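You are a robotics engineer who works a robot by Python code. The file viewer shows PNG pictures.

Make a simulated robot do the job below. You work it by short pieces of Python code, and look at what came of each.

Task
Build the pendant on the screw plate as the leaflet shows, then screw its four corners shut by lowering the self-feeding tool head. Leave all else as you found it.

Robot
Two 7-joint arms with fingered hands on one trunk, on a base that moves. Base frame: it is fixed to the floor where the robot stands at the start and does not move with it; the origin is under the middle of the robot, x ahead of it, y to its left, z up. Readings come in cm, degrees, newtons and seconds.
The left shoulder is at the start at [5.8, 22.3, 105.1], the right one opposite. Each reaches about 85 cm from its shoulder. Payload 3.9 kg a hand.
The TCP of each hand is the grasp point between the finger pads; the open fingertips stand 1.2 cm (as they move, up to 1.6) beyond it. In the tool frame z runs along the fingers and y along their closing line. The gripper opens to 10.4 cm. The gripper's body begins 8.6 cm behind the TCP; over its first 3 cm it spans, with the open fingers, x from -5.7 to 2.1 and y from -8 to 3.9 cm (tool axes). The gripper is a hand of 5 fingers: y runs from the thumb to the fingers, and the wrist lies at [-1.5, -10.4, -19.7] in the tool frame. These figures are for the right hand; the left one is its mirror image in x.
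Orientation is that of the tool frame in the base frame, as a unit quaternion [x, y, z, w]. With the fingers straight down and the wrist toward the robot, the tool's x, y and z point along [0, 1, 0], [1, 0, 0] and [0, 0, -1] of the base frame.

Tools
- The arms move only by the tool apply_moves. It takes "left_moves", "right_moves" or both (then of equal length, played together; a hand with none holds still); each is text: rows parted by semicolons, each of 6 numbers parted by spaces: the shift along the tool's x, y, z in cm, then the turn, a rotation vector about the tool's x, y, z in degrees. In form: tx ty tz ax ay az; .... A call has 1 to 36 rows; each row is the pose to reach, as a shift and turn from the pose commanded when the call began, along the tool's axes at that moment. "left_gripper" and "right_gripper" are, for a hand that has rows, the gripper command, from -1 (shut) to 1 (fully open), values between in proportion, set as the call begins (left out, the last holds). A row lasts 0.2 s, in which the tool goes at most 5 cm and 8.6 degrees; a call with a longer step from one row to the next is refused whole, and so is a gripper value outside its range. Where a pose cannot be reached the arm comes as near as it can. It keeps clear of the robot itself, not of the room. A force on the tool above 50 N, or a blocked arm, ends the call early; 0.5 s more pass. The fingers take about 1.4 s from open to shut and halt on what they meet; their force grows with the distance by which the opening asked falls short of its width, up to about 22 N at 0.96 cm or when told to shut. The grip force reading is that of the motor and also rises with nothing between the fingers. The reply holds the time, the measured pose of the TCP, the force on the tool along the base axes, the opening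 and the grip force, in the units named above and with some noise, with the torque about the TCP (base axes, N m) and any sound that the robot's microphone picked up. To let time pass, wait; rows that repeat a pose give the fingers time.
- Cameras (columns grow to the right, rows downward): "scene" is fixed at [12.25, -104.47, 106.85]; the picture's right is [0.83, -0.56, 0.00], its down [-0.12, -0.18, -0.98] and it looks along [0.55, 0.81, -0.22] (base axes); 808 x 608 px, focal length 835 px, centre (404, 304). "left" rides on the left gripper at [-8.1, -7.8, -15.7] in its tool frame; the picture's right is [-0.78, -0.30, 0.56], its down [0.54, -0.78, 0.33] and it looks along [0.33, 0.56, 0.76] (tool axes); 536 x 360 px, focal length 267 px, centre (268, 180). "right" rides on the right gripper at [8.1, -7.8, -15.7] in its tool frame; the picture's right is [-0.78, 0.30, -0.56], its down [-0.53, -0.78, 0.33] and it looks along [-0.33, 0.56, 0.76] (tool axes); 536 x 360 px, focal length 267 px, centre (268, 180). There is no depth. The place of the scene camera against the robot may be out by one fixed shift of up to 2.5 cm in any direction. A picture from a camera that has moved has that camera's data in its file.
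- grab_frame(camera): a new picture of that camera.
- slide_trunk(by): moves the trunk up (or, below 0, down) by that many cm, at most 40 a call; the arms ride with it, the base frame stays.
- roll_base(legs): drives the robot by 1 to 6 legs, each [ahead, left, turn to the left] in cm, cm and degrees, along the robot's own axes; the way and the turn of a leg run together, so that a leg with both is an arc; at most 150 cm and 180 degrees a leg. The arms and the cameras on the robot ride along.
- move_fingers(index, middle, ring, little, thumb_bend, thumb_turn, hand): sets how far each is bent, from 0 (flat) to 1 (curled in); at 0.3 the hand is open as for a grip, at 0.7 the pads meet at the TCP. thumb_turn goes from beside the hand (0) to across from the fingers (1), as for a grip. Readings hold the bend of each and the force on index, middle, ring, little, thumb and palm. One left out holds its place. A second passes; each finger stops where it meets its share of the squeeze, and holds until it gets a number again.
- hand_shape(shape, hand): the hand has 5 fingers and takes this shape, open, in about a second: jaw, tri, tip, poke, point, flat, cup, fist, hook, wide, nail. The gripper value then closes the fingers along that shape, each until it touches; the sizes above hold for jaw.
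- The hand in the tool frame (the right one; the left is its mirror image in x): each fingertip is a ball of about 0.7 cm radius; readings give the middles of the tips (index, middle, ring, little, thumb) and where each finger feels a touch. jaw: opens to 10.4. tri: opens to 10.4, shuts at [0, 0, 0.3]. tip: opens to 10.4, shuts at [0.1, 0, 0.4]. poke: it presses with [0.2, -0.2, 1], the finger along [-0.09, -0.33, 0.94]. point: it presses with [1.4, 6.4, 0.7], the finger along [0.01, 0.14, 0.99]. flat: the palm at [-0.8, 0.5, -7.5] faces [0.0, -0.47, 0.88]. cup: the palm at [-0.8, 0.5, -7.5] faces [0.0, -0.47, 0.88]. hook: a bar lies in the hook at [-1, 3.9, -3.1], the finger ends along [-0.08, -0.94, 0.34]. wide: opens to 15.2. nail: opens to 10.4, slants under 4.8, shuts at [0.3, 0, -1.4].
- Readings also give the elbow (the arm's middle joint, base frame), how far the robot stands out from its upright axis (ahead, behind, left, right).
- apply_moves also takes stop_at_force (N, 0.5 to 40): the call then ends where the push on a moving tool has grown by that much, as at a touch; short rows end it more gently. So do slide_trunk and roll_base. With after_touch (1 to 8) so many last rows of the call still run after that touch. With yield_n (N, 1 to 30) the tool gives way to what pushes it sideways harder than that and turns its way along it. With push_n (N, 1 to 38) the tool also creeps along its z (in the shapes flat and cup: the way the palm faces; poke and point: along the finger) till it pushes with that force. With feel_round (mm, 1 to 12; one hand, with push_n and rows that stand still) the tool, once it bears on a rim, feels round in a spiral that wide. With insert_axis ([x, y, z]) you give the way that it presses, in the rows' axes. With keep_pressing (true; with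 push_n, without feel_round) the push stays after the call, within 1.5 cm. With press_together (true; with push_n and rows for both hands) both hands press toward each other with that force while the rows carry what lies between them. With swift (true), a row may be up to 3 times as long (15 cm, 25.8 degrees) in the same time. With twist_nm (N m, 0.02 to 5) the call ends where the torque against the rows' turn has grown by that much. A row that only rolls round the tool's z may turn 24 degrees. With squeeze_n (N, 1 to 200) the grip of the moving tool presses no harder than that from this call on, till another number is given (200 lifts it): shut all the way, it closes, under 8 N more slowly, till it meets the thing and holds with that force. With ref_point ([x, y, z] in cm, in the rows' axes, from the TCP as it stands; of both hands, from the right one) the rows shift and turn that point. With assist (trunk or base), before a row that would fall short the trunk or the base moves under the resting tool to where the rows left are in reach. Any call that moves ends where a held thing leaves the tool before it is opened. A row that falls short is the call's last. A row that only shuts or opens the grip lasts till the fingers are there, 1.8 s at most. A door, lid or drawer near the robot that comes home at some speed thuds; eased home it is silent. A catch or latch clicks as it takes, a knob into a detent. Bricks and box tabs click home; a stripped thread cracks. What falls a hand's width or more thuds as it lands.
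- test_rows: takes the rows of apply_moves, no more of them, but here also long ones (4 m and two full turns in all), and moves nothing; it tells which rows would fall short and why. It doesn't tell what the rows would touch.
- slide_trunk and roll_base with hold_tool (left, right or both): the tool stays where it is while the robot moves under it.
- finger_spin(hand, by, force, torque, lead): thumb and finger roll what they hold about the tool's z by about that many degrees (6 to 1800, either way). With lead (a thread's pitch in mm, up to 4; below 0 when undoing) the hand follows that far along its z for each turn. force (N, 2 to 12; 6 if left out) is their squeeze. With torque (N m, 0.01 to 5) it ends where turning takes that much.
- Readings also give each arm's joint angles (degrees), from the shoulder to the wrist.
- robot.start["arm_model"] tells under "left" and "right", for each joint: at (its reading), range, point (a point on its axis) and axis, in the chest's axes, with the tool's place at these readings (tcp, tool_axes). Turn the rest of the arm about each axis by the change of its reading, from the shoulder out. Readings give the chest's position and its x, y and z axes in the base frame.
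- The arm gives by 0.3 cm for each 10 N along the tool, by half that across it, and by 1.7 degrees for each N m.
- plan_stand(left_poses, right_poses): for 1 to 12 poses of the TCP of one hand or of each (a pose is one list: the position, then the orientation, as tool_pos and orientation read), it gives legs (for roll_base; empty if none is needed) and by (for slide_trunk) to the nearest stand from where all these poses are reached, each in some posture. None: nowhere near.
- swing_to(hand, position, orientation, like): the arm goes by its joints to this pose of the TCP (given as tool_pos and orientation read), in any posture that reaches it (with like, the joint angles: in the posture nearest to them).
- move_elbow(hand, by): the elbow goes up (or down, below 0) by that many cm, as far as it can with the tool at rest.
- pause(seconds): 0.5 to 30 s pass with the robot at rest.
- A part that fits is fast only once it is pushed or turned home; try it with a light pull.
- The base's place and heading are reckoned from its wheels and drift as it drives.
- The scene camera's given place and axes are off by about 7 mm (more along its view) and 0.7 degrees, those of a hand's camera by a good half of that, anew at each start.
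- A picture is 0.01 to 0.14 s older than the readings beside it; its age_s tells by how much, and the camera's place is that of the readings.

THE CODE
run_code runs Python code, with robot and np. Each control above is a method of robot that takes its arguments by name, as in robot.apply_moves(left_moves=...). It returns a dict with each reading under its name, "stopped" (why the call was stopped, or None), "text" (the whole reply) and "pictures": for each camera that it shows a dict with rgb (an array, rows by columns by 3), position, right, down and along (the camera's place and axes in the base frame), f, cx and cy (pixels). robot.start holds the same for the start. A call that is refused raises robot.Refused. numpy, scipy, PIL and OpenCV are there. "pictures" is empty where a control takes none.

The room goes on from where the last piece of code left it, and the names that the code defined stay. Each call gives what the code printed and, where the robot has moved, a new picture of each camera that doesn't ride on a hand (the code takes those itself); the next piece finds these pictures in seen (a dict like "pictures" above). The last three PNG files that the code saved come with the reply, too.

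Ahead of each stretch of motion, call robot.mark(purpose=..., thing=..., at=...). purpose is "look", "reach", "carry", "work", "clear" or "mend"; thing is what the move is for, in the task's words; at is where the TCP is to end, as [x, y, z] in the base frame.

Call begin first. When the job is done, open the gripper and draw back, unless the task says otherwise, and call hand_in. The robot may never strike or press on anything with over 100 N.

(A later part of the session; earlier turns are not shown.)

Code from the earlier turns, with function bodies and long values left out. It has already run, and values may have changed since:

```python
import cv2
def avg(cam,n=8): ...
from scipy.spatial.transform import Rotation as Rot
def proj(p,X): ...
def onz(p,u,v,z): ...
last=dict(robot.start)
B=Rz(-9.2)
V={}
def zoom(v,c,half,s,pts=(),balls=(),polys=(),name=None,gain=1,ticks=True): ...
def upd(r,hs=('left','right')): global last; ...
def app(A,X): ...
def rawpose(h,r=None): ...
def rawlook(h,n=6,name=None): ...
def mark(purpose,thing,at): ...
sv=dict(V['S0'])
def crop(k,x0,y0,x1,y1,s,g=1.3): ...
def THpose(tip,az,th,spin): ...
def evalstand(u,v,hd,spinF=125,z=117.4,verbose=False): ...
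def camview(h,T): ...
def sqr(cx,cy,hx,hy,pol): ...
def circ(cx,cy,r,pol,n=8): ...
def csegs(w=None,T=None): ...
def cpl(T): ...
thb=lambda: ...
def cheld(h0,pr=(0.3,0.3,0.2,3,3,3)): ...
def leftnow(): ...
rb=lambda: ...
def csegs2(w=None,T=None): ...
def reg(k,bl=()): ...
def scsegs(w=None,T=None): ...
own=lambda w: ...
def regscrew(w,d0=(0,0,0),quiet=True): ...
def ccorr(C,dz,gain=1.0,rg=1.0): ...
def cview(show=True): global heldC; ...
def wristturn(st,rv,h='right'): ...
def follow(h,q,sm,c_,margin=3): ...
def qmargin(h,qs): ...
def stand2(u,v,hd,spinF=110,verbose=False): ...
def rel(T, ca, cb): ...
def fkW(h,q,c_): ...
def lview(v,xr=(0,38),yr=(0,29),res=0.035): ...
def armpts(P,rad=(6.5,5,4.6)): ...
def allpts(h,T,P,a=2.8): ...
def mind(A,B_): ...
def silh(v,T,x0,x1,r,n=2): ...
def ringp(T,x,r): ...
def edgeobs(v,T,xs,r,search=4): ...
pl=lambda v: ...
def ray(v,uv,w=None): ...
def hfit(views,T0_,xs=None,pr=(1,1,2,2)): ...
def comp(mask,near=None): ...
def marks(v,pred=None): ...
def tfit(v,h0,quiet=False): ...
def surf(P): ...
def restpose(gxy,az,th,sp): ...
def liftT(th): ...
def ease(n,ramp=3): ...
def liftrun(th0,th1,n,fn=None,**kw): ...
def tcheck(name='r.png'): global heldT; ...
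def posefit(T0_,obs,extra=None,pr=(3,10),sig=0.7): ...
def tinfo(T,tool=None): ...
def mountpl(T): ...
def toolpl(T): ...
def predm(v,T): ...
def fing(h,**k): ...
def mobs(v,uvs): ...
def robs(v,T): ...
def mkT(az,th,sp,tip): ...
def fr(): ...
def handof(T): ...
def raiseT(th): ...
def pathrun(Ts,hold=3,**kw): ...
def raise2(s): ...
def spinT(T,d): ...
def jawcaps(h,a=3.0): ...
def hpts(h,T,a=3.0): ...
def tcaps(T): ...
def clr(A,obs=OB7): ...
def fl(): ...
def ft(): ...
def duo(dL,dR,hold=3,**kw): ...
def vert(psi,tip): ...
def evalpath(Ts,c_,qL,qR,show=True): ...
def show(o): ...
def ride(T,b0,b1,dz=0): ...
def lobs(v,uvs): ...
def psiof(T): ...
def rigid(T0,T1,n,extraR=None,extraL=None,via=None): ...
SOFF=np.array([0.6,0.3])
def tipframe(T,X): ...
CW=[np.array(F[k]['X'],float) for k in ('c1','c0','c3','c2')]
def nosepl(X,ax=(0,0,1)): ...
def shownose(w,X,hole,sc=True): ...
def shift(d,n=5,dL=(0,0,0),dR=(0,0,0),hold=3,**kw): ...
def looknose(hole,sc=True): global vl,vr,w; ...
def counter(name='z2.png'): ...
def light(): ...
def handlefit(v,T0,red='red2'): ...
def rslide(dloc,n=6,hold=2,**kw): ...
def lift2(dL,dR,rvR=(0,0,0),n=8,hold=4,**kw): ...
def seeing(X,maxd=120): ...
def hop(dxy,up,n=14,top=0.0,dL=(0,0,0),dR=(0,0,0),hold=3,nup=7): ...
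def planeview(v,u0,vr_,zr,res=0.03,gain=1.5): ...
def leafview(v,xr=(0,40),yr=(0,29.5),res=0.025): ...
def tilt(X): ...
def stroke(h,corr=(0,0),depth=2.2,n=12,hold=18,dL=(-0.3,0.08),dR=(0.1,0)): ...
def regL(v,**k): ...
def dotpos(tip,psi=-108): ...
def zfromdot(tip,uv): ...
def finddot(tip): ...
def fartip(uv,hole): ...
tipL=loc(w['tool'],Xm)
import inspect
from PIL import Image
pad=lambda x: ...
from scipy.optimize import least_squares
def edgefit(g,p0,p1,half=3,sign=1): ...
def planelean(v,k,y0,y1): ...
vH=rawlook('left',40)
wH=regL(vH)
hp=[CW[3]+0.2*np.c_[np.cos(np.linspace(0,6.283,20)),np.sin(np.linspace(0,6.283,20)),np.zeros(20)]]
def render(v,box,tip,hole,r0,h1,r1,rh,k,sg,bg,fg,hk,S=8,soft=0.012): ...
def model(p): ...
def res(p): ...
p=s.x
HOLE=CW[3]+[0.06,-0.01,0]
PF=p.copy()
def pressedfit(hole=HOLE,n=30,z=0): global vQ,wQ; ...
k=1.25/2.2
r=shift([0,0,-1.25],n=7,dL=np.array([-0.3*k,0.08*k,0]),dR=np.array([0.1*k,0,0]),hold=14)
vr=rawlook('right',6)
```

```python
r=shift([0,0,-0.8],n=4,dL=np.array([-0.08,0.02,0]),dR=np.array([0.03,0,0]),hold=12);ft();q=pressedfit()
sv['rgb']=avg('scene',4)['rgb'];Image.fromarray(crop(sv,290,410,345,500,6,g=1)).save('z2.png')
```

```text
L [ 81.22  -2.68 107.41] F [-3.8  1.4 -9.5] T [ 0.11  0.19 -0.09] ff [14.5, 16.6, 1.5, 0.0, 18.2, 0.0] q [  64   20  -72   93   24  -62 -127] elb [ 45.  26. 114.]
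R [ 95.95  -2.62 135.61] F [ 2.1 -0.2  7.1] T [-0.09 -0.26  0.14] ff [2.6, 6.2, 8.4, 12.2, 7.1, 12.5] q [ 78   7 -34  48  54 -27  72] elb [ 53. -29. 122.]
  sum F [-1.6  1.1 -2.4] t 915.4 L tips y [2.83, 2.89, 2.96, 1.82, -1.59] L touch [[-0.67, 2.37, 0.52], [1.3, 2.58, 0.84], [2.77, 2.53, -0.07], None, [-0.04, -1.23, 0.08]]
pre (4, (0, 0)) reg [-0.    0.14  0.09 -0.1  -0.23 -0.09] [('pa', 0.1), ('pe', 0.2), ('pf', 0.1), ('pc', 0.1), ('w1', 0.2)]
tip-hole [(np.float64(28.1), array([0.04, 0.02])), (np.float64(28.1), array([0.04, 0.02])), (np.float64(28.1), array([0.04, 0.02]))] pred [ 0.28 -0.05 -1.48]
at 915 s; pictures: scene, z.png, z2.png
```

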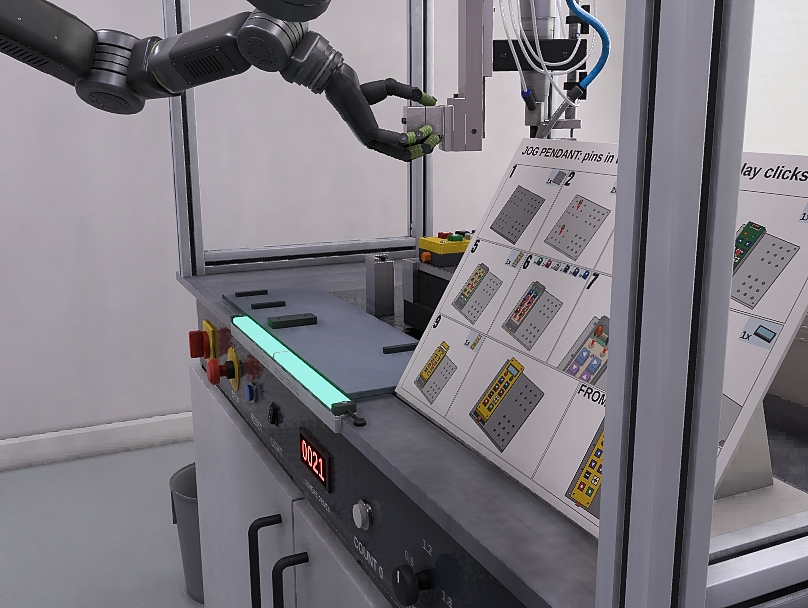

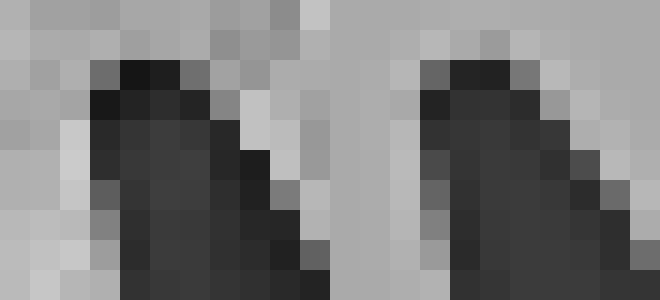

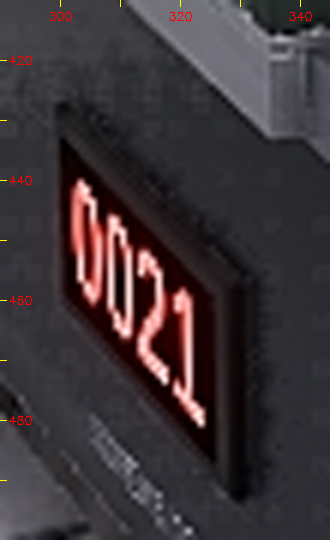

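```python
print({k:v for k,v in last.items() if k not in r})
ims=[robot.grab_frame(camera='scene')['pictures']['scene']['rgb'] for _ in range(3)]
sv['rgb']=avg('scene',20)['rgb']
Image.fromarray(crop(sv,430,0,620,170,6,g=1.2)).save('z.png')
vr=rawlook('right',10);Image.fromarray(cv2.resize((255*(vr['rgb']/255.)**0.6).astype(np.uint8),None,fx=3,fy=3,interpolation=cv2.INTER_CUBIC)).save('r.png')
g=vQ['rgb'].astype(float).mean(2)
for p0,p1,sg in (((328,258),(371,356),1),((274,282),(296,356),-1)):
    k,e=edgefit(g,p0,p1,half=4,sign=sg);print(k,round(e,2),planelean(wQ,k,p0[1],p1[1]))
gs=sv['rgb'].astype(float).mean(2)
for p0,p1,sg in (((457.3,2),(457.5,85),-1),((481,80),(480.5,148),1)):
    k,e=edgefit(gs,p0,p1,sign=sg);print(k,round(e,2),planelean(sv,k,p0[1],p1[1]))
print(tilt(HOLE))
```

```text
{'arm_model': {'left': {'at': [90.22, 26.73, -44.92, 105.09, 52.18, -114.7, 53.05], 'range': [[-66.0, 170.0], [-23.0, 147.0], [-147.0, 147.0], [2.0, 144.0], [-164.0, 164.0], [-115.0, 115.0], [-172.0, 172.0]], 'point': [[3.84, 15.44, 0.03], [3.84, 22.39, 0.02], [12.62, 26.81, 0.07], [33.73, 35.86, 1.59], [36.3, 29.38, 8.59], [37.74, 14.47, 22.67], [41.75, 14.46, 18.9]], 'axis': [[-0.0001, -1.0, 0.0008], [-0.0053, 0.0008, 1.0], [-0.8932, -0.4497, -0.0043], [0.3222, -0.633, -0.7039], [-0.0704, 0.7254, -0.6847], [-0.5482, -0.6016, -0.581], [-0.7277, 0.0007, 0.6858]], 'slides': [False, False, False, False, False, False, False], 'tcp': [51.36, 12.95, 4.99], 'tool_axes': [[0.0001, 1.0, -0.0009], [0.9857, 0.0, 0.1684], [0.1684, -0.0009, -0.9857]]}, 'right': {'at': [3.84, 122.99, 24.97, 129.16, 95.79, -58.12, 56.46], 'range': [[-66.0, 170.0], [-23.0, 147.0], [-147.0, 147.0], [2.0, 144.0], [-164.0, 164.0], [-115.0, 115.0], [-172.0, 172.0]], 'point': [[3.83, -15.27, 0.06], [3.83, -22.22, 0.06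], [3.47, -30.46, 5.41], [4.37, -49.22, 18.71], [12.25, -43.38, 19.87], [26.77, -28.83, 19.43], [30.78, -28.83, 15.65]], 'axis': [[-0.0001, -1.0, 0.0008], [-0.9977, 0.0001, -0.0685], [-0.0374, -0.8383, 0.5439], [-0.4732, 0.4942, 0.7293], [0.7061, 0.7078, -0.0215], [0.5718, -0.552, 0.6069], [0.7276, -0.0005, -0.686]], 'slides': [False, False, False, False, False, False, False], 'tcp': [40.39, -27.34, 1.74], 'tool_axes': [[-0.0001, 1.0, -0.0008], [0.9857, 0.0002, 0.1682], [0.1682, -0.0008, -0.9857]]}}, 'stopped in row 8 (left hand)': "the force on the tool changed by as much as was asked; the commanded pose now lies on the row's line, as far along as the tool got", 'stopped in row 4 (left hand)': 'the held thing left the tool; the commanded pose is now the measured one', 'left hand out of reach, approached as far as the arm can': 'row 6 (row 6: the arm is stretched; short by 0.3 cm and 1.0 degrees)', 'stopped in row 5 (right hand)': "the force on the tool changed by as much as was asked; the commanded pose now lies on the row's line, as far along as the tool got", 'heard': 'click', 'stopped in row 7 (left hand)': "the force on the tool changed by as much as was asked; the commanded pose now lies on the row's line, as far along as the tool got", 'stopped in row 6 (left hand)': "the force on the tool changed by as much as was asked; the commanded pose now lies on the row's line, as far along as the tool got", 'stopped in row 7 (right hand)': "the force on the tool changed by as much as was asked; the commanded pose now lies on the row's line, as far along as the tool got", 'the right hand was carried 1.6 cm aside': '', 'the right hand was carried 1.0 cm aside': '', 'stopped in row 9 (left hand)': "the force on the tool changed by as much as was asked; the commanded pose now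 lies on the row's line, as far along as the tool got", 'stopped in row 5 (left hand)': "the force on the tool changed by as much as was asked; the commanded pose now lies on the row's line, as far along as the tool got", 'stopped in row 9 (right hand)': "the force on the tool changed by as much as was asked; the commanded pose now lies on the row's line, as far along as the tool got", 'stopped in row 10 (right hand)': "the force on the tool changed by as much as was asked; the commanded pose now lies on the row's line, as far along as the tool got", 'cut short': 'leg 1'}
[  0.44 216.1 ] 0.13 (array([-0.55, -0.83, -0.03]), np.float64(-1.78))
[  0.3  189.93] 0.15 (array([-0.71, -0.7 , -0.04]), np.float64(-2.06))
[  0.   458.14] 0.01 (array([-0.87,  0.49, -0.01]), np.float64(-0.45))
[ -0.   482.11] 0.1 (array([-0.86,  0.51, -0.01]), np.float64(-0.72))
(array([-0.6 , -0.79]), array([-0.45, -0.6 , 43.69]))
at 915 s; pictures: z.png, r.png
```

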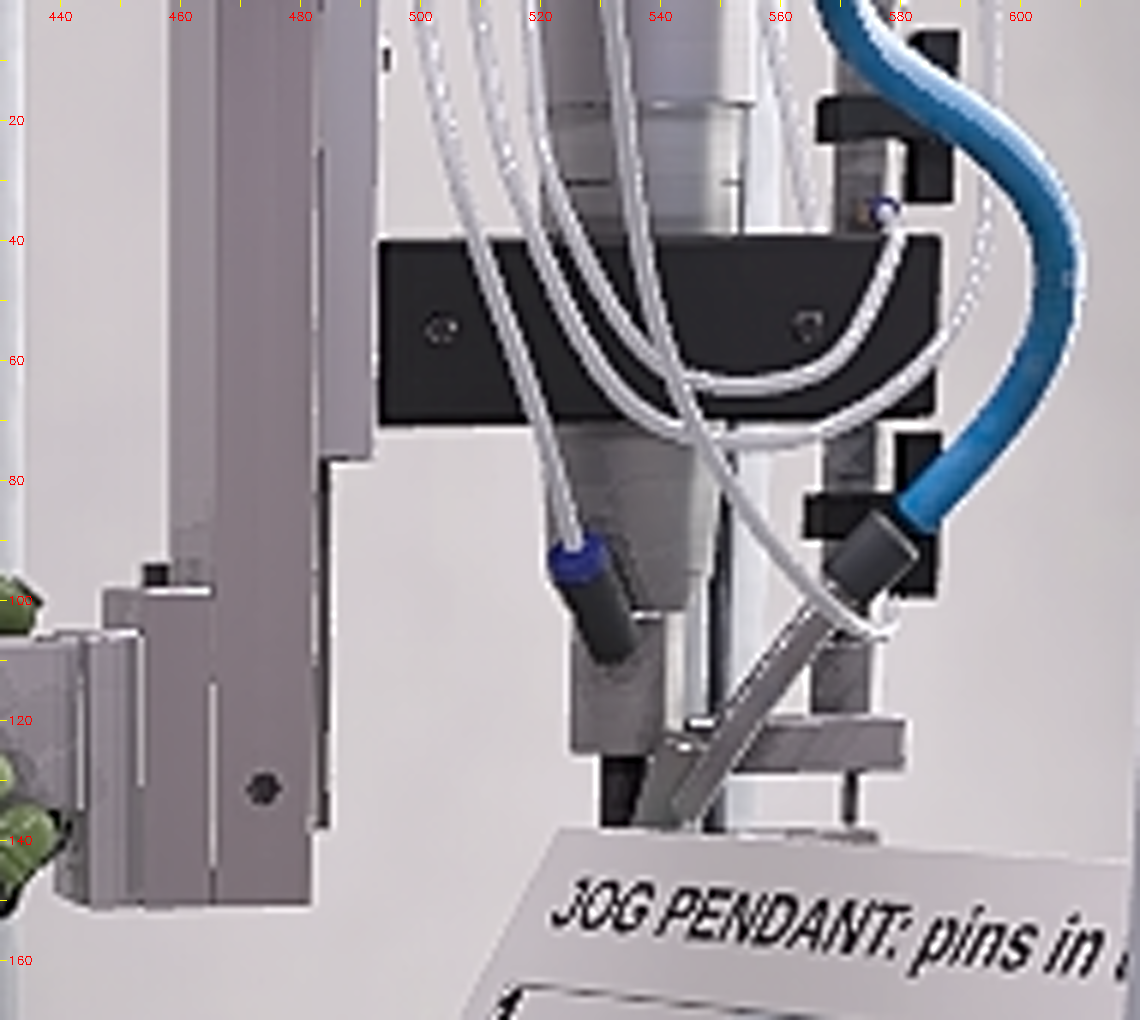

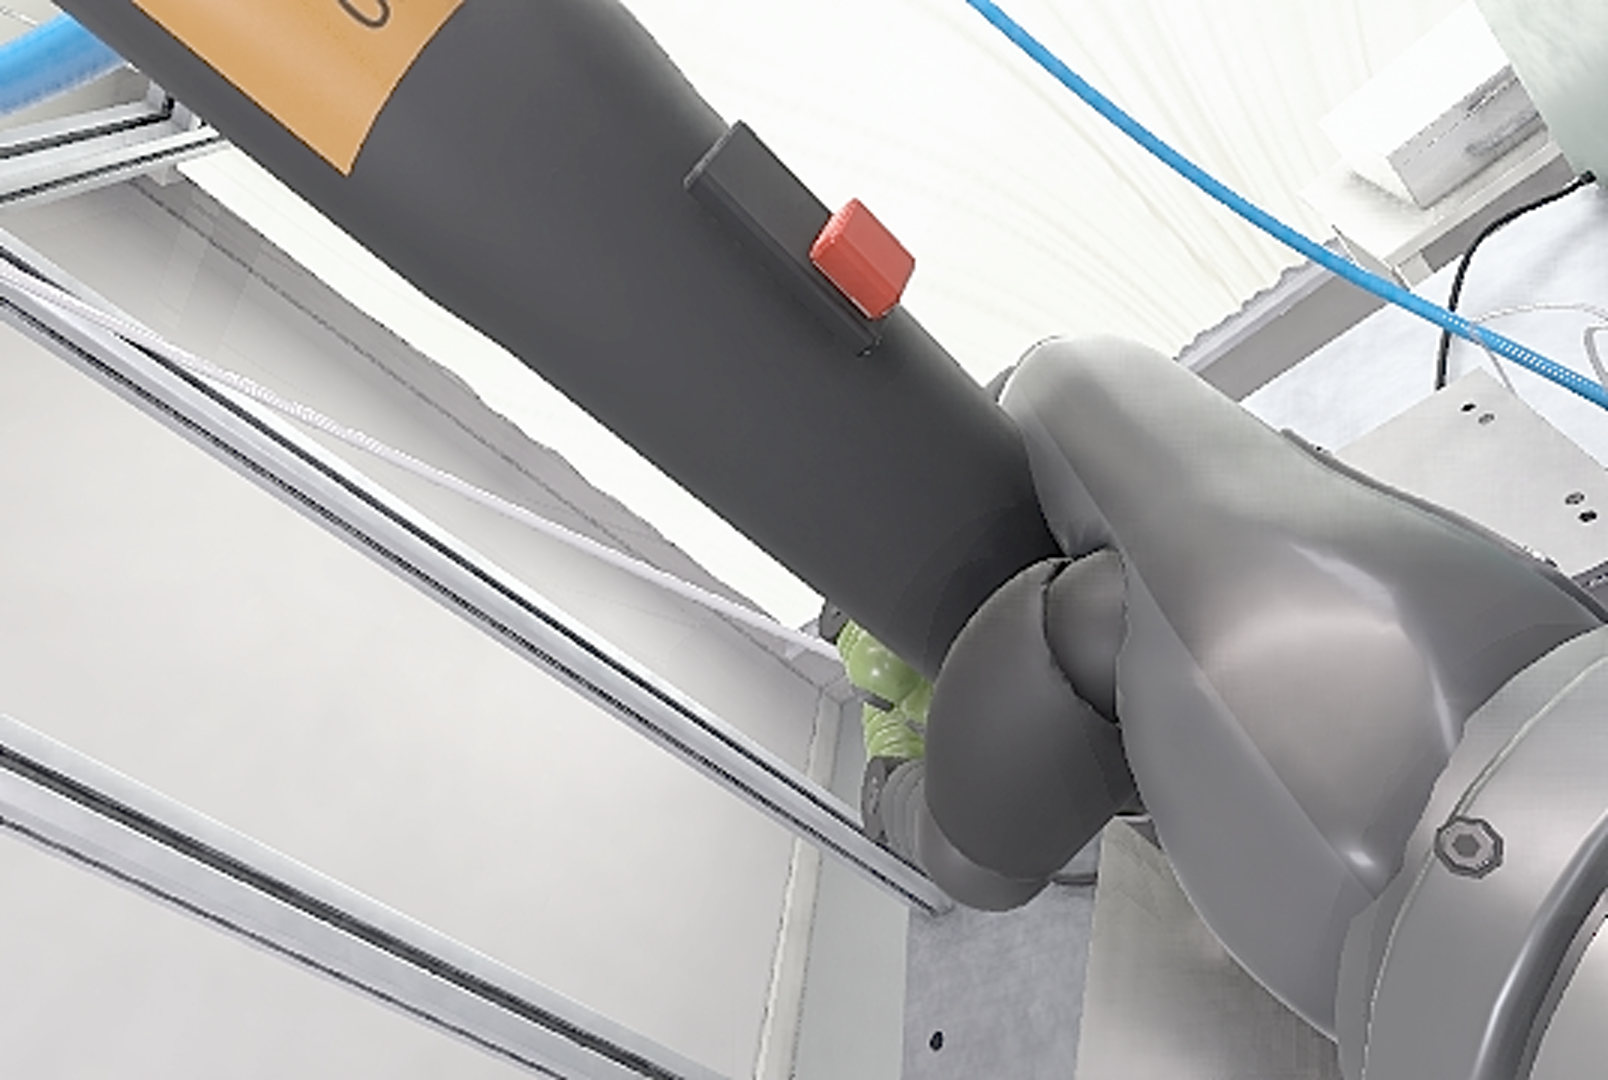

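```python
def vline(v,uv,z0,z1): 
    P_=onz(v,uv[0],uv[1],z0);return np.array([P_,[P_[0],P_[1],z1]])
pl=[vline(wQ,(334.2,119),89,80.7),vline(wQ,(360.5,112),89,80.7),vline(wQ,(333.5,222),104,80),vline(wQ,(397.5,170),104,80)]
a=zoom(wQ,(365,150),80,10,polys=pl,gain=1.3);Image.fromarray(a).save('z.png')
print(np.round(B,4));print(last['chest axes'])
Rr=rawpose('right');Ll=rawpose('left');print(np.round(Rr[1],3),np.round(Ll[1],3));print(app(Rr,[0,-0.15,-5.8]),app(Ll,tipL))
```

```text
[[ 0.99  0.16  0.  ]
 [-0.16  0.99 -0.  ]
 [-0.    0.    1.  ]]
[[0.9973, -0.0732, -0.0031], [0.0732, 0.9973, -0.0002], [0.0031, 0.0, 1.0]]
[[-0.05  0.94  0.33]
 [ 0.05 -0.32  0.94]
 [ 1.    0.06 -0.03]] [[-0.27  0.03  0.96]
 [-0.96  0.01 -0.27]
 [-0.01 -1.    0.03]]
[ 93.92  -8.05 135.76] [94.69 -7.58 90.44]
at 915 s; pictures: z.png
```

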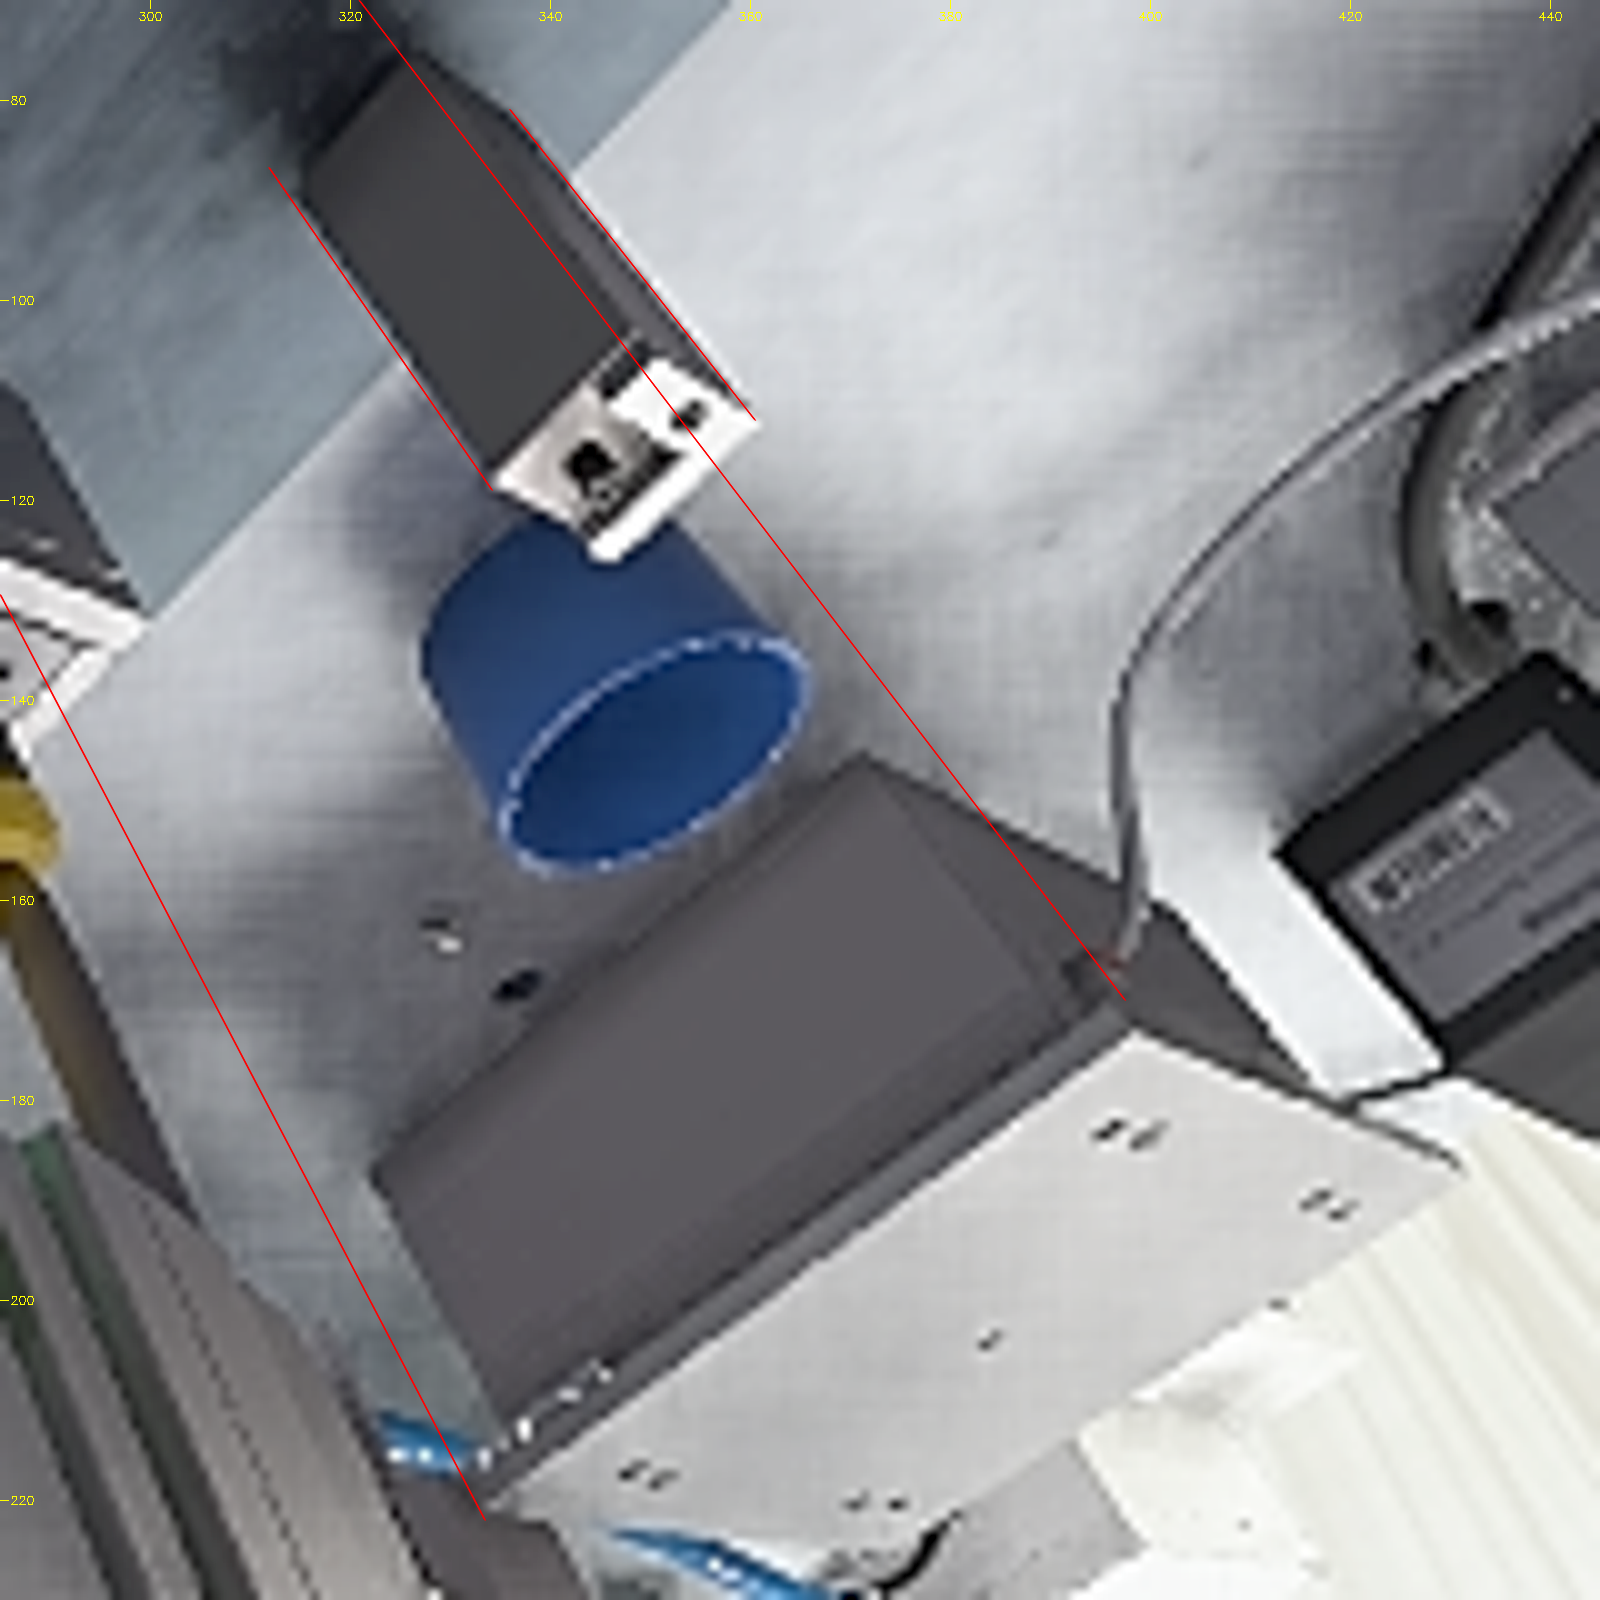

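```python
g=vQ['rgb'].astype(float).mean(2)
for p0,p1,sg in (((316,90),(333.5,117),-1),((339,86),(356,107),1),((323,189),(333,208),-1)):
    k,e=edgefit(g,p0,p1,half=2,sign=sg);print(np.round(k,3),round(e,2),planelean(wQ,k,p0[1],p1[1]))
Sx=onz(wQ,329,163.5,80.2);print(Sx,onz(wQ,337,168.7,80))
tiles=[]
cands=[(k,v) for k,v in globals().items() if isinstance(v,dict) and 'rgb' in v and 'position' in v]+[('V:'+k,v) for k,v in V.items()]
for k,v in cands:
    d=Sx-v['position']
    if d@v['along']<=0: continue
    u=proj(v,Sx)
    if 12<u[0]<v['rgb'].shape[1]-12 and 12<u[1]<v['rgb'].shape[0]-12 and v['f']<400:
        t=zoom(v,u,12,8,gain=1.4,ticks=False);cv2.putText(t,k,(2,14),0,0.5,(255,255,0),1);tiles.append(t)
print(len(tiles));tiles=tiles[:45]
while len(tiles)%9: tiles.append(np.zeros_like(tiles[0]))
Image.fromarray(np.vstack([np.hstack(tiles[i:i+9]) for i in range(0,len(tiles),9)])).save('z.png')
```

```text
[  0.7  252.08] 0.12 (array([-0.28, -0.96,  0.  ]), np.float64(0.06))
[  0.79 272.25] 0.12 (array([-0.18, -0.98, -0.  ]), np.float64(-0.03))
[  0.55 219.31] 0.14 (array([-0.46, -0.89,  0.  ]), np.float64(0.24))
[122.58 -14.22  80.2 ] [127.51 -15.13  80.  ]
286
at 915 s; pictures: z.png
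```

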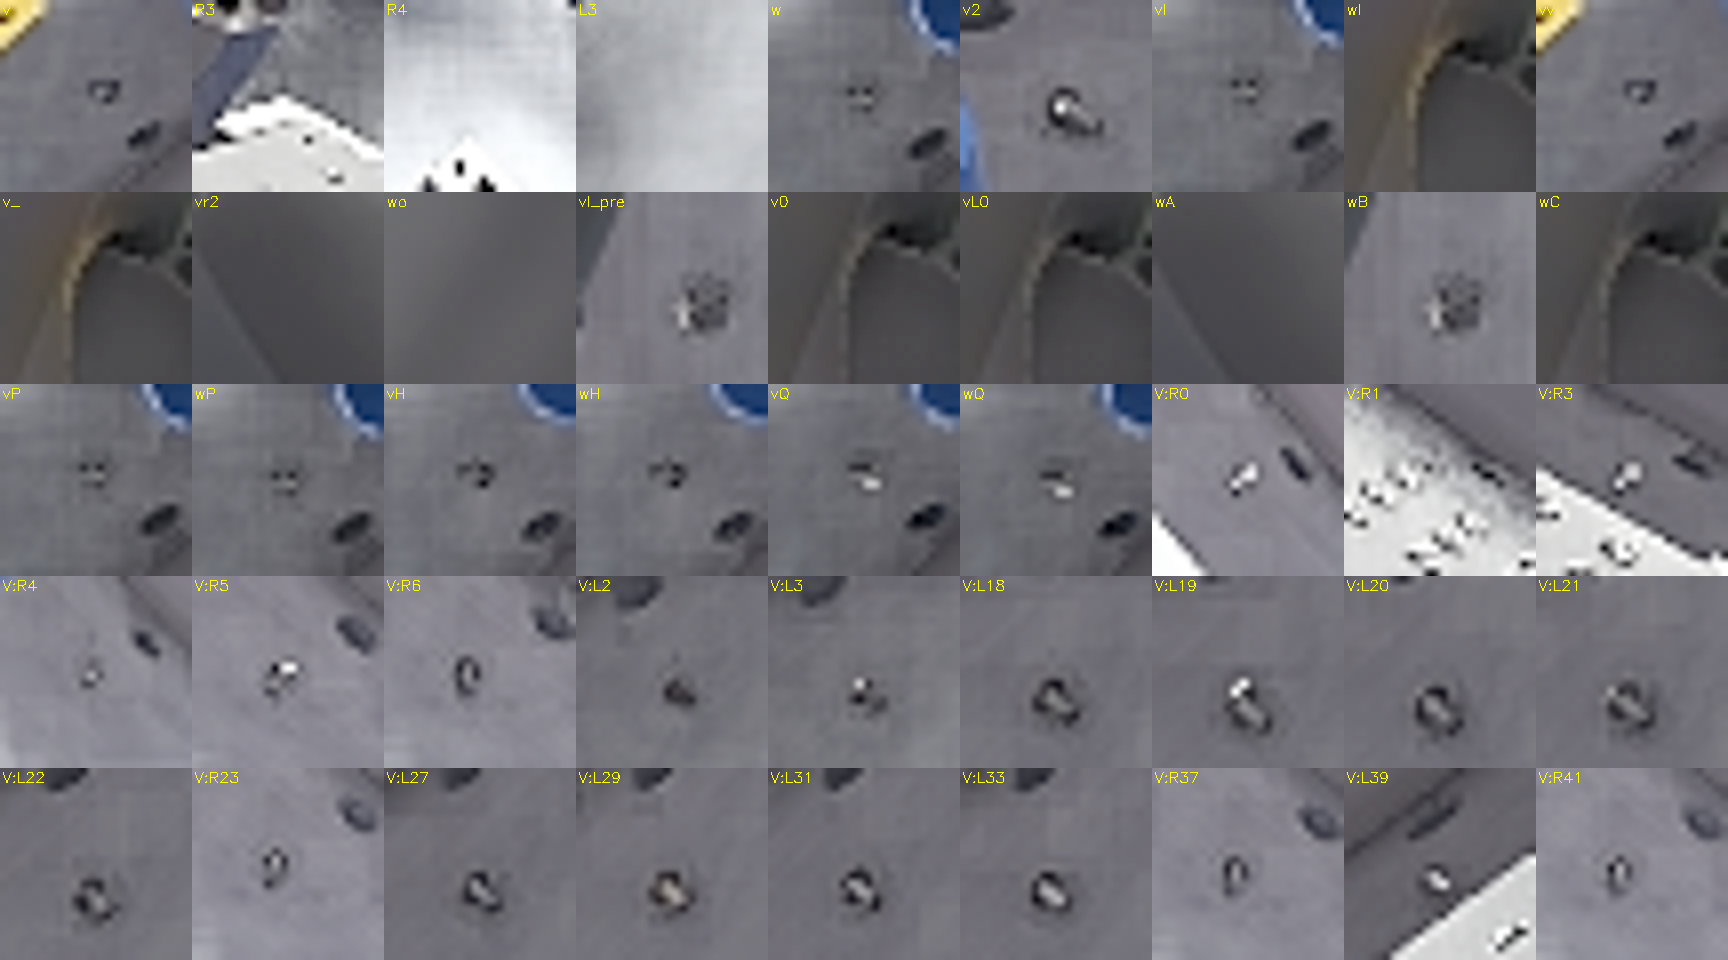

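```python
mark('mend','tool head: set plumb over the fourth corner',(81.8,-2.3,110.2))
T0=(HOLE.copy(),np.eye(3));T1=(HOLE+[0,0,3.75],Rot.from_rotvec([-0.021,0.018,0]).as_matrix())
A_,B_=rigid(T0,T1,12,extraR=(-0.13,0,0,0,0,0),extraL=(0.39,-0.1,0))
r=duo(A_,B_,hold=4);ft()
def lean():
    g=vH['rgb'].astype(float).mean(2);o=[]
    for p0,p1,sg in (((328,258),(371,356),1),((274,282),(296,356),-1)):
        k,e=edgefit(g,p0,p1,half=4,sign=sg);n,a=planelean(wH,k,p0[1],p1[1]);o.append(n);print(a,round(e,2),end=' | ')
    gs=sv['rgb'].astype(float).mean(2)
    for p0,p1,sg in (((460,2),(459.5,70),-1),((483,66),(482.5,130),1)):
        k,e=edgefit(gs,p0,p1,half=4,sign=sg);n,a=planelean(sv,k,p0[1],p1[1]);o.append(n);print(a,round(e,2),end=' | ')
    o=np.array(o);a=np.linalg.lstsq(o[:,:2],-o[:,2],rcond=None)[0];print('lean',np.round(np.degrees(a),2));return a
vH=rawlook('left',40);wH=regL(vH);sv['rgb']=avg('scene',10)['rgb']
XH=app(wH['tool'],tipL);print('pred tip-hole',np.round(XH-CW[3],2),proj(wH,XH),proj(wH,CW[3]));lean();print(tilt(XH))
c=proj(wH,XH)+[0,0]
a=zoom(wH,c,10,40,polys=nosepl(XH)+hp,gain=1.3);b=zoom(wH,c,10,40,gain=1.3)
Image.fromarray(np.hstack([a,b])).save('z.png')
Y=vH['rgb'].astype(float)@[0.299,0.587,0.114];x0,y0=int(c[0])-7,int(c[1])-8;print(x0,y0);print(np.round(Y[y0:y0+16,x0:x0+14]).astype(int))
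```

```text
L [ 81.71  -2.44 110.27] F [ -7.7   1.6 -23.6] T [ 0.28  0.24 -0.14] ff [19.0, 22.1, 3.7, 0.0, 13.9, 0.1] q [  68   20  -70   94   30  -66 -128] elb [ 46.  27. 116.]
R [ 97.26  -1.99 137.79] F [  7.6  -2.1 -11.1] T [ 0.8  -0.68  0.46] ff [3.0, 5.7, 7.1, 13.0, 5.0, 12.2] q [ 83   4 -33  42  57 -29  69] elb [ 54. -28. 125.]
  sum F [ -0.2  -0.4 -34.7] t 918.7 L tips y [3.05, 3.09, 3.25, 1.82, -1.46] L touch [[-0.57, 2.73, 0.5], [1.33, 2.84, 0.84], [2.79, 2.71, 0.0], None, [0.0, -0.94, 0.1]]
pre (4, (0, 0)) reg [-0.01  0.06  0.02 -0.05 -0.14 -0.05] [('pa', 0.1), ('pe', 0.1), ('pf', 0.2), ('pc', 0.0), ('w1', 0.5)]
pred tip-hole [ 0.15 -0.08  0.8 ] [282.9 150.4] [280.9  146.02]
0.13 0.13 | 0.05 0.12 | 0.69 0.15 | -0.07 0.12 | lean [ 0.29 -0.11]
(array([1.02, 0.12]), array([ 0.8 ,  0.09, 45.19]))
275 142
[[161 157 150 147 149 156 153 145  98  78  87  99 173 163]
 [189 177 158 147 149 151 150 154 155 161 149 136 168 154]
 [ 16  45 164 150 154 164 170 161 152 152 151 150 160 148]
 [ 34 159 157 148 169  97  18 103 156 151 150 152 154 143]
 [140 163 147 150 141  21  20 155 158 148 149 134 143 141]
 [177 156 152 149 161 179 174 165 156 151 132 129 140 140]
 [157 152 152 151 153 167 158 165 165 135 136 135 143 141]
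 [156 154 158 150 154 182 132 112  71 151 137 136 137 135]
 [156 158 155 154 162 160  34  47  40 103 146 142 130 129]
 [158 159 157 157 169 146  40  58  52  46 127 156 136 126]
 [163 163 159 161 170 154  45  58  57  45  29 117 141 124]
 [163 164 161 165 138 142  50  58  59  51  38  29 165 126]
 [165 164 165 147 144 157  52  57  58  52  43  26 100 136]
 [164 171 149 139 140 155  88  52  57  53  45  34  27 144]
 [173 146 145 141 139 143 128  49  54  52  46  38  27  79]
 [139 134 141 138 139 142 157  53  53  52  45  40  34  30]]
at 919 s; pictures: scene, z.png
```

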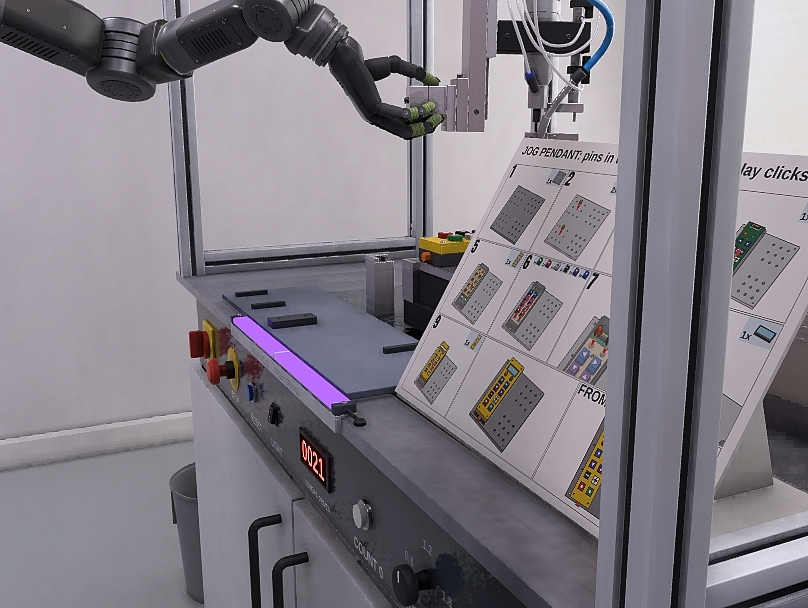

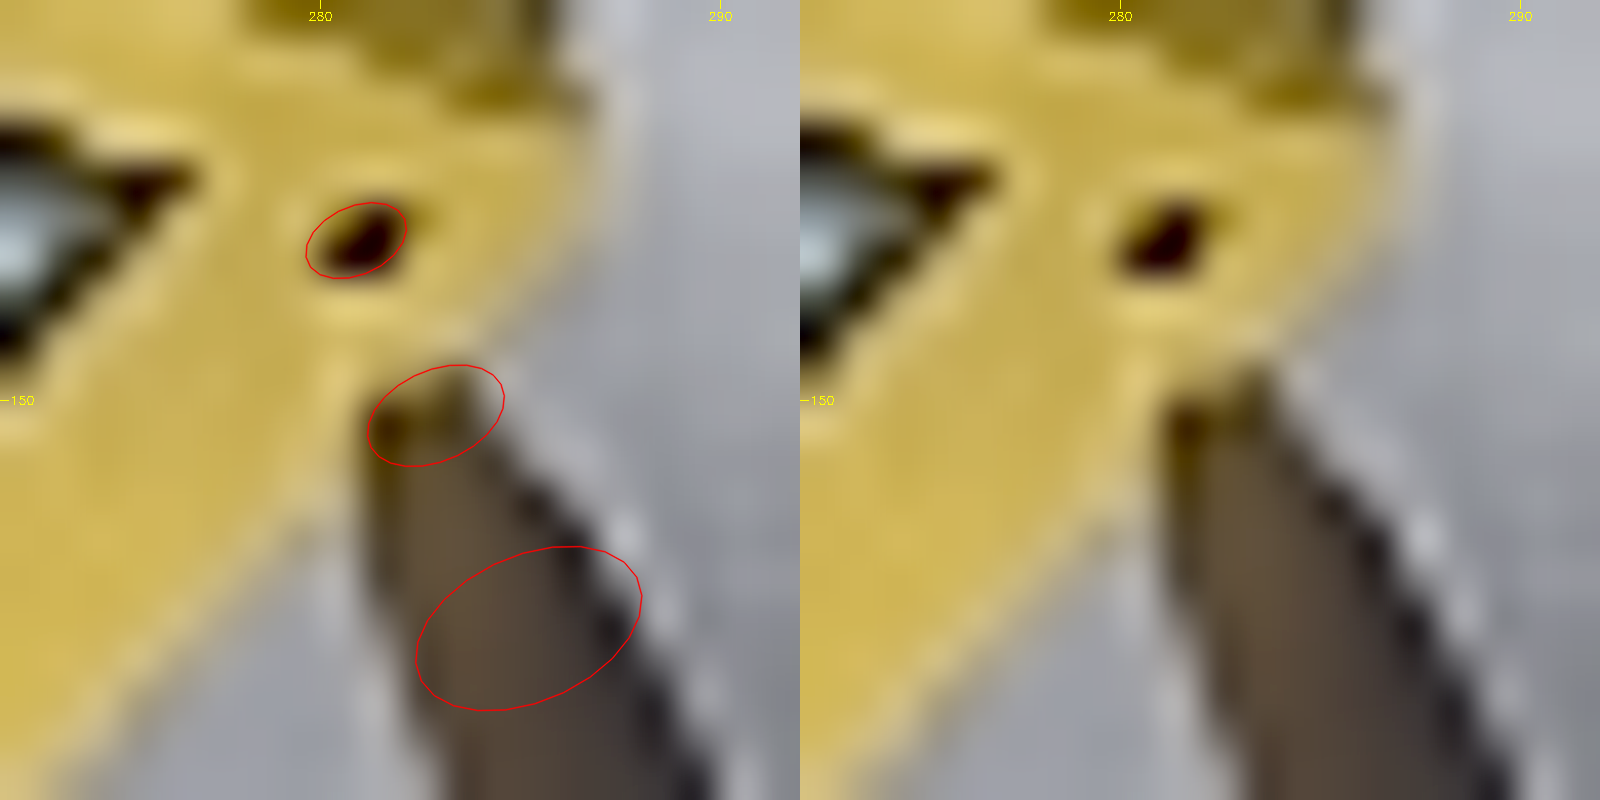

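```python
HOLE=CW[3]+[0.05,0.005,0];AX=np.array([0.003,-0.002,1.])
mark('work','tool head: fourth corner screw',(81.5,-2.3,108))
k=0.25/2.2
r=stroke(0.75,corr=(-0.03,0.12),depth=0.25,n=7,hold=6,dL=(-0.3*k,0.08*k),dR=(0.1*k,0));ft();q=pressedfit(HOLE)
```

```text
L [ 81.67  -2.37 109.45] F [ -7.2   1.8 -20.7] T [ 0.24  0.3  -0.08] ff [18.1, 21.2, 3.1, 0.0, 14.6, 0.0] q [  67   20  -71   94   29  -65 -128] elb [ 45.  27. 115.]
R [ 97.19  -1.86 137.14] F [ 6.7 -1.3 -9. ] T [ 0.62 -0.67  0.38] ff [2.8, 5.7, 7.5, 12.8, 5.5, 12.2] q [ 82   4 -33  42  57 -28  69] elb [ 54. -28. 124.]
  sum F [ -0.5   0.6 -29.7] t 921.4 L tips y [3.05, 3.09, 3.25, 1.82, -1.46] L touch [[-0.52, 2.75, 0.58], [1.26, 2.77, 0.85], [2.85, 2.71, -0.03], None, [-0.06, -0.83, 0.1]]
pre (4, (0, 0)) reg [-0.17 -0.01  0.01 -0.05 -0.12 -0.1 ] [('pa', 0.1), ('pe', 0.1), ('pf', 0.1), ('pc', 0.0), ('w1', 0.3)]
tip-hole [(np.float64(46.3), array([ 0.02, -0.  ])), (np.float64(46.3), array([ 0.02, -0.  ])), (np.float64(46.3), array([ 0.02, -0.  ]))] pred [0.11 0.06 0.02]
at 921 s; pictures: scene, z.png
```

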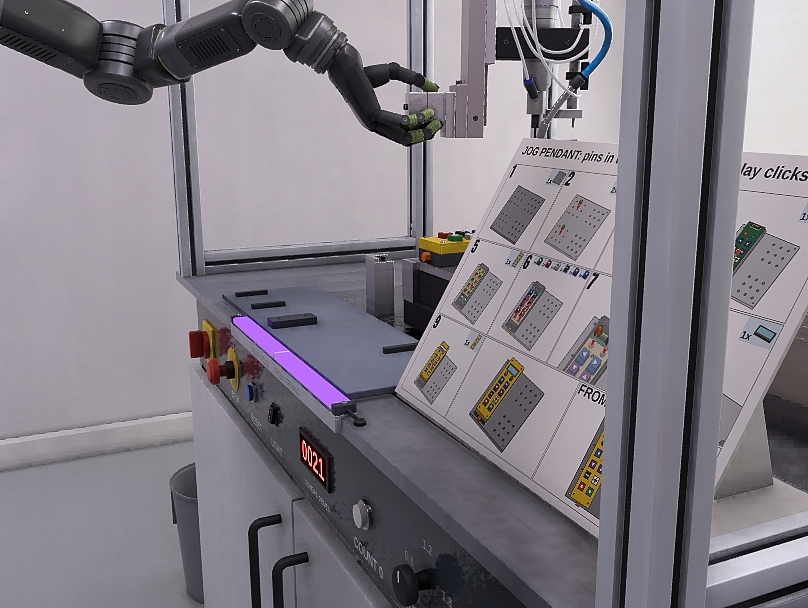

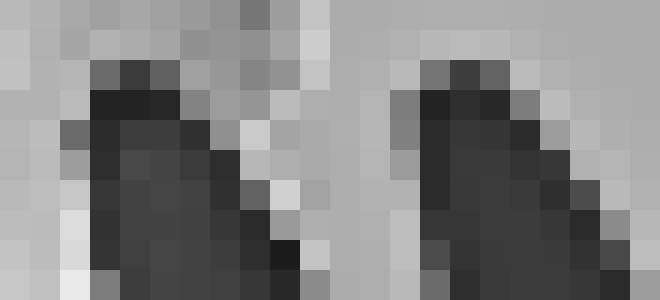

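```python
k=2.15/2.2
r=shift([0,0,-2.15],n=10,dL=np.array([-0.3*k,0.08*k,0]),dR=np.array([0.1*k,0,0]),hold=18);ft();q=pressedfit(HOLE)
sv['rgb']=avg('scene',4)['rgb'];Image.fromarray(crop(sv,290,410,345,500,6,g=1)).save('z2.png')
```

```text
L [ 81.49  -2.28 107.8 ] F [ -5.8   2.  -13.2] T [ 0.19  0.21 -0.07] ff [15.5, 16.4, 2.4, 0.0, 17.0, 0.0] q [  65   20  -72   92   26  -62 -127] elb [ 45.  27. 114.]
R [ 96.97  -1.74 135.57] F [ 4.  -0.4 -0.2] T [ 0.2  -0.34  0.19] ff [2.5, 6.6, 9.2, 10.7, 0.3, 11.9] q [ 80   4 -33  43  56 -28  69] elb [ 54. -28. 123.]
  sum F [ -1.7   1.6 -13.5] t 927.5 L tips y [3.0, 2.94, 3.06, 1.82, -1.44] L touch [[-0.57, 2.61, 0.47], [1.19, 2.6, 0.75], [2.78, 2.71, 0.06], None, [-0.07, -1.02, 0.12]]
pre (4, (0, 0)) reg [-0.04 -0.05  0.05 -0.07 -0.2  -0.12] [('pa', 0.1), ('pe', 0.1), ('pf', 0.1), ('pc', 0.1), ('w1', 0.2)]
tip-hole [(np.float64(50.6), array([ 0.06, -0.02])), (np.float64(50.6), array([ 0.06, -0.02])), (np.float64(50.6), array([ 0.06, -0.02]))] pred [ 0.23 -0.   -1.38]
at 928 s; pictures: scene, z.png, z2.png
```

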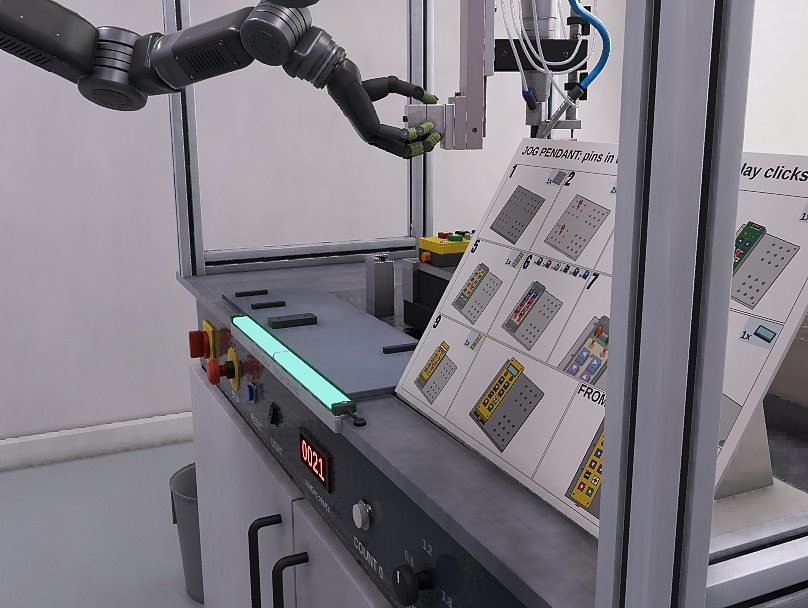

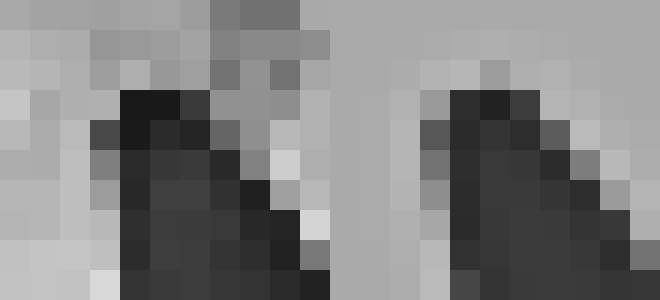

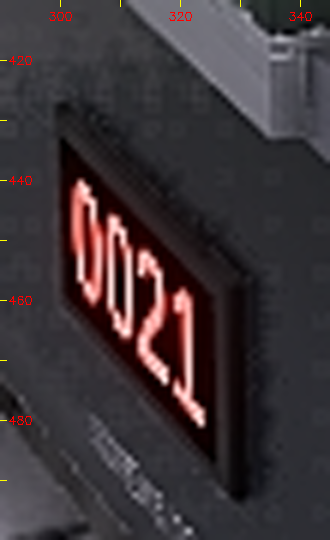

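```python
sv['rgb']=avg('scene',40)['rgb'];S3=sv['rgb'].copy();vP3,wP3=vQ,wQ
names=[k for k,v in globals().items() if isinstance(v,dict) and 'rgb' in v and v['rgb'].shape[0]>400];print(names)
arrs=[k for k,v in globals().items() if isinstance(v,np.ndarray) and v.ndim==3 and v.shape[:2]==(608,808)];print(arrs)
tiles=[]
for k in names+arrs:
    v=globals()[k];im=(v['rgb'] if isinstance(v,dict) else v);t=np.ascontiguousarray(np.clip(im,0,255).astype(np.uint8)[0:500,250:620]).copy();cv2.putText(t,k,(2,20),0,0.7,(255,255,0),2);tiles.append(t)
while len(tiles)%5: tiles.append(np.zeros_like(tiles[0]))
Image.fromarray(np.vstack([np.hstack(tiles[i:i+5]) for i in range(0,len(tiles),5)])).save('z2.png')
s2=dict(sv);s2['cx']=sv['cx']+SOFF[0];s2['cy']=sv['cy']+SOFF[1]
print([ (z,np.round(proj(s2,[HOLE[0],HOLE[1],z]),2)) for z in (92.07,104,106,108,112,120,124)])
Image.fromarray(np.hstack([zoom(s2,(538,35),35,12,polys=[np.array([[HOLE[0],HOLE[1],z] for z in (92,135)])],gain=1.2),zoom(s2,(538,105),35,12,polys=[np.array([[HOLE[0],HOLE[1],z] for z in (92,135)])],gain=1.2)])).save('z.png')
```

```text
['S0', 'sv', 'ps', 's2', 'Sup']
['S3']
[(92.07, array([531.06, 230.02])), (104, array([533.44, 141.67])), (106, array([533.85, 126.45])), (108, array([534.27, 111.11])), (112, array([535.1 ,  80.06])), (120, array([536.82,  16.42])), (124, array([537.7 , -16.18]))]
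at 928 s; pictures: z2.png, z.png
```

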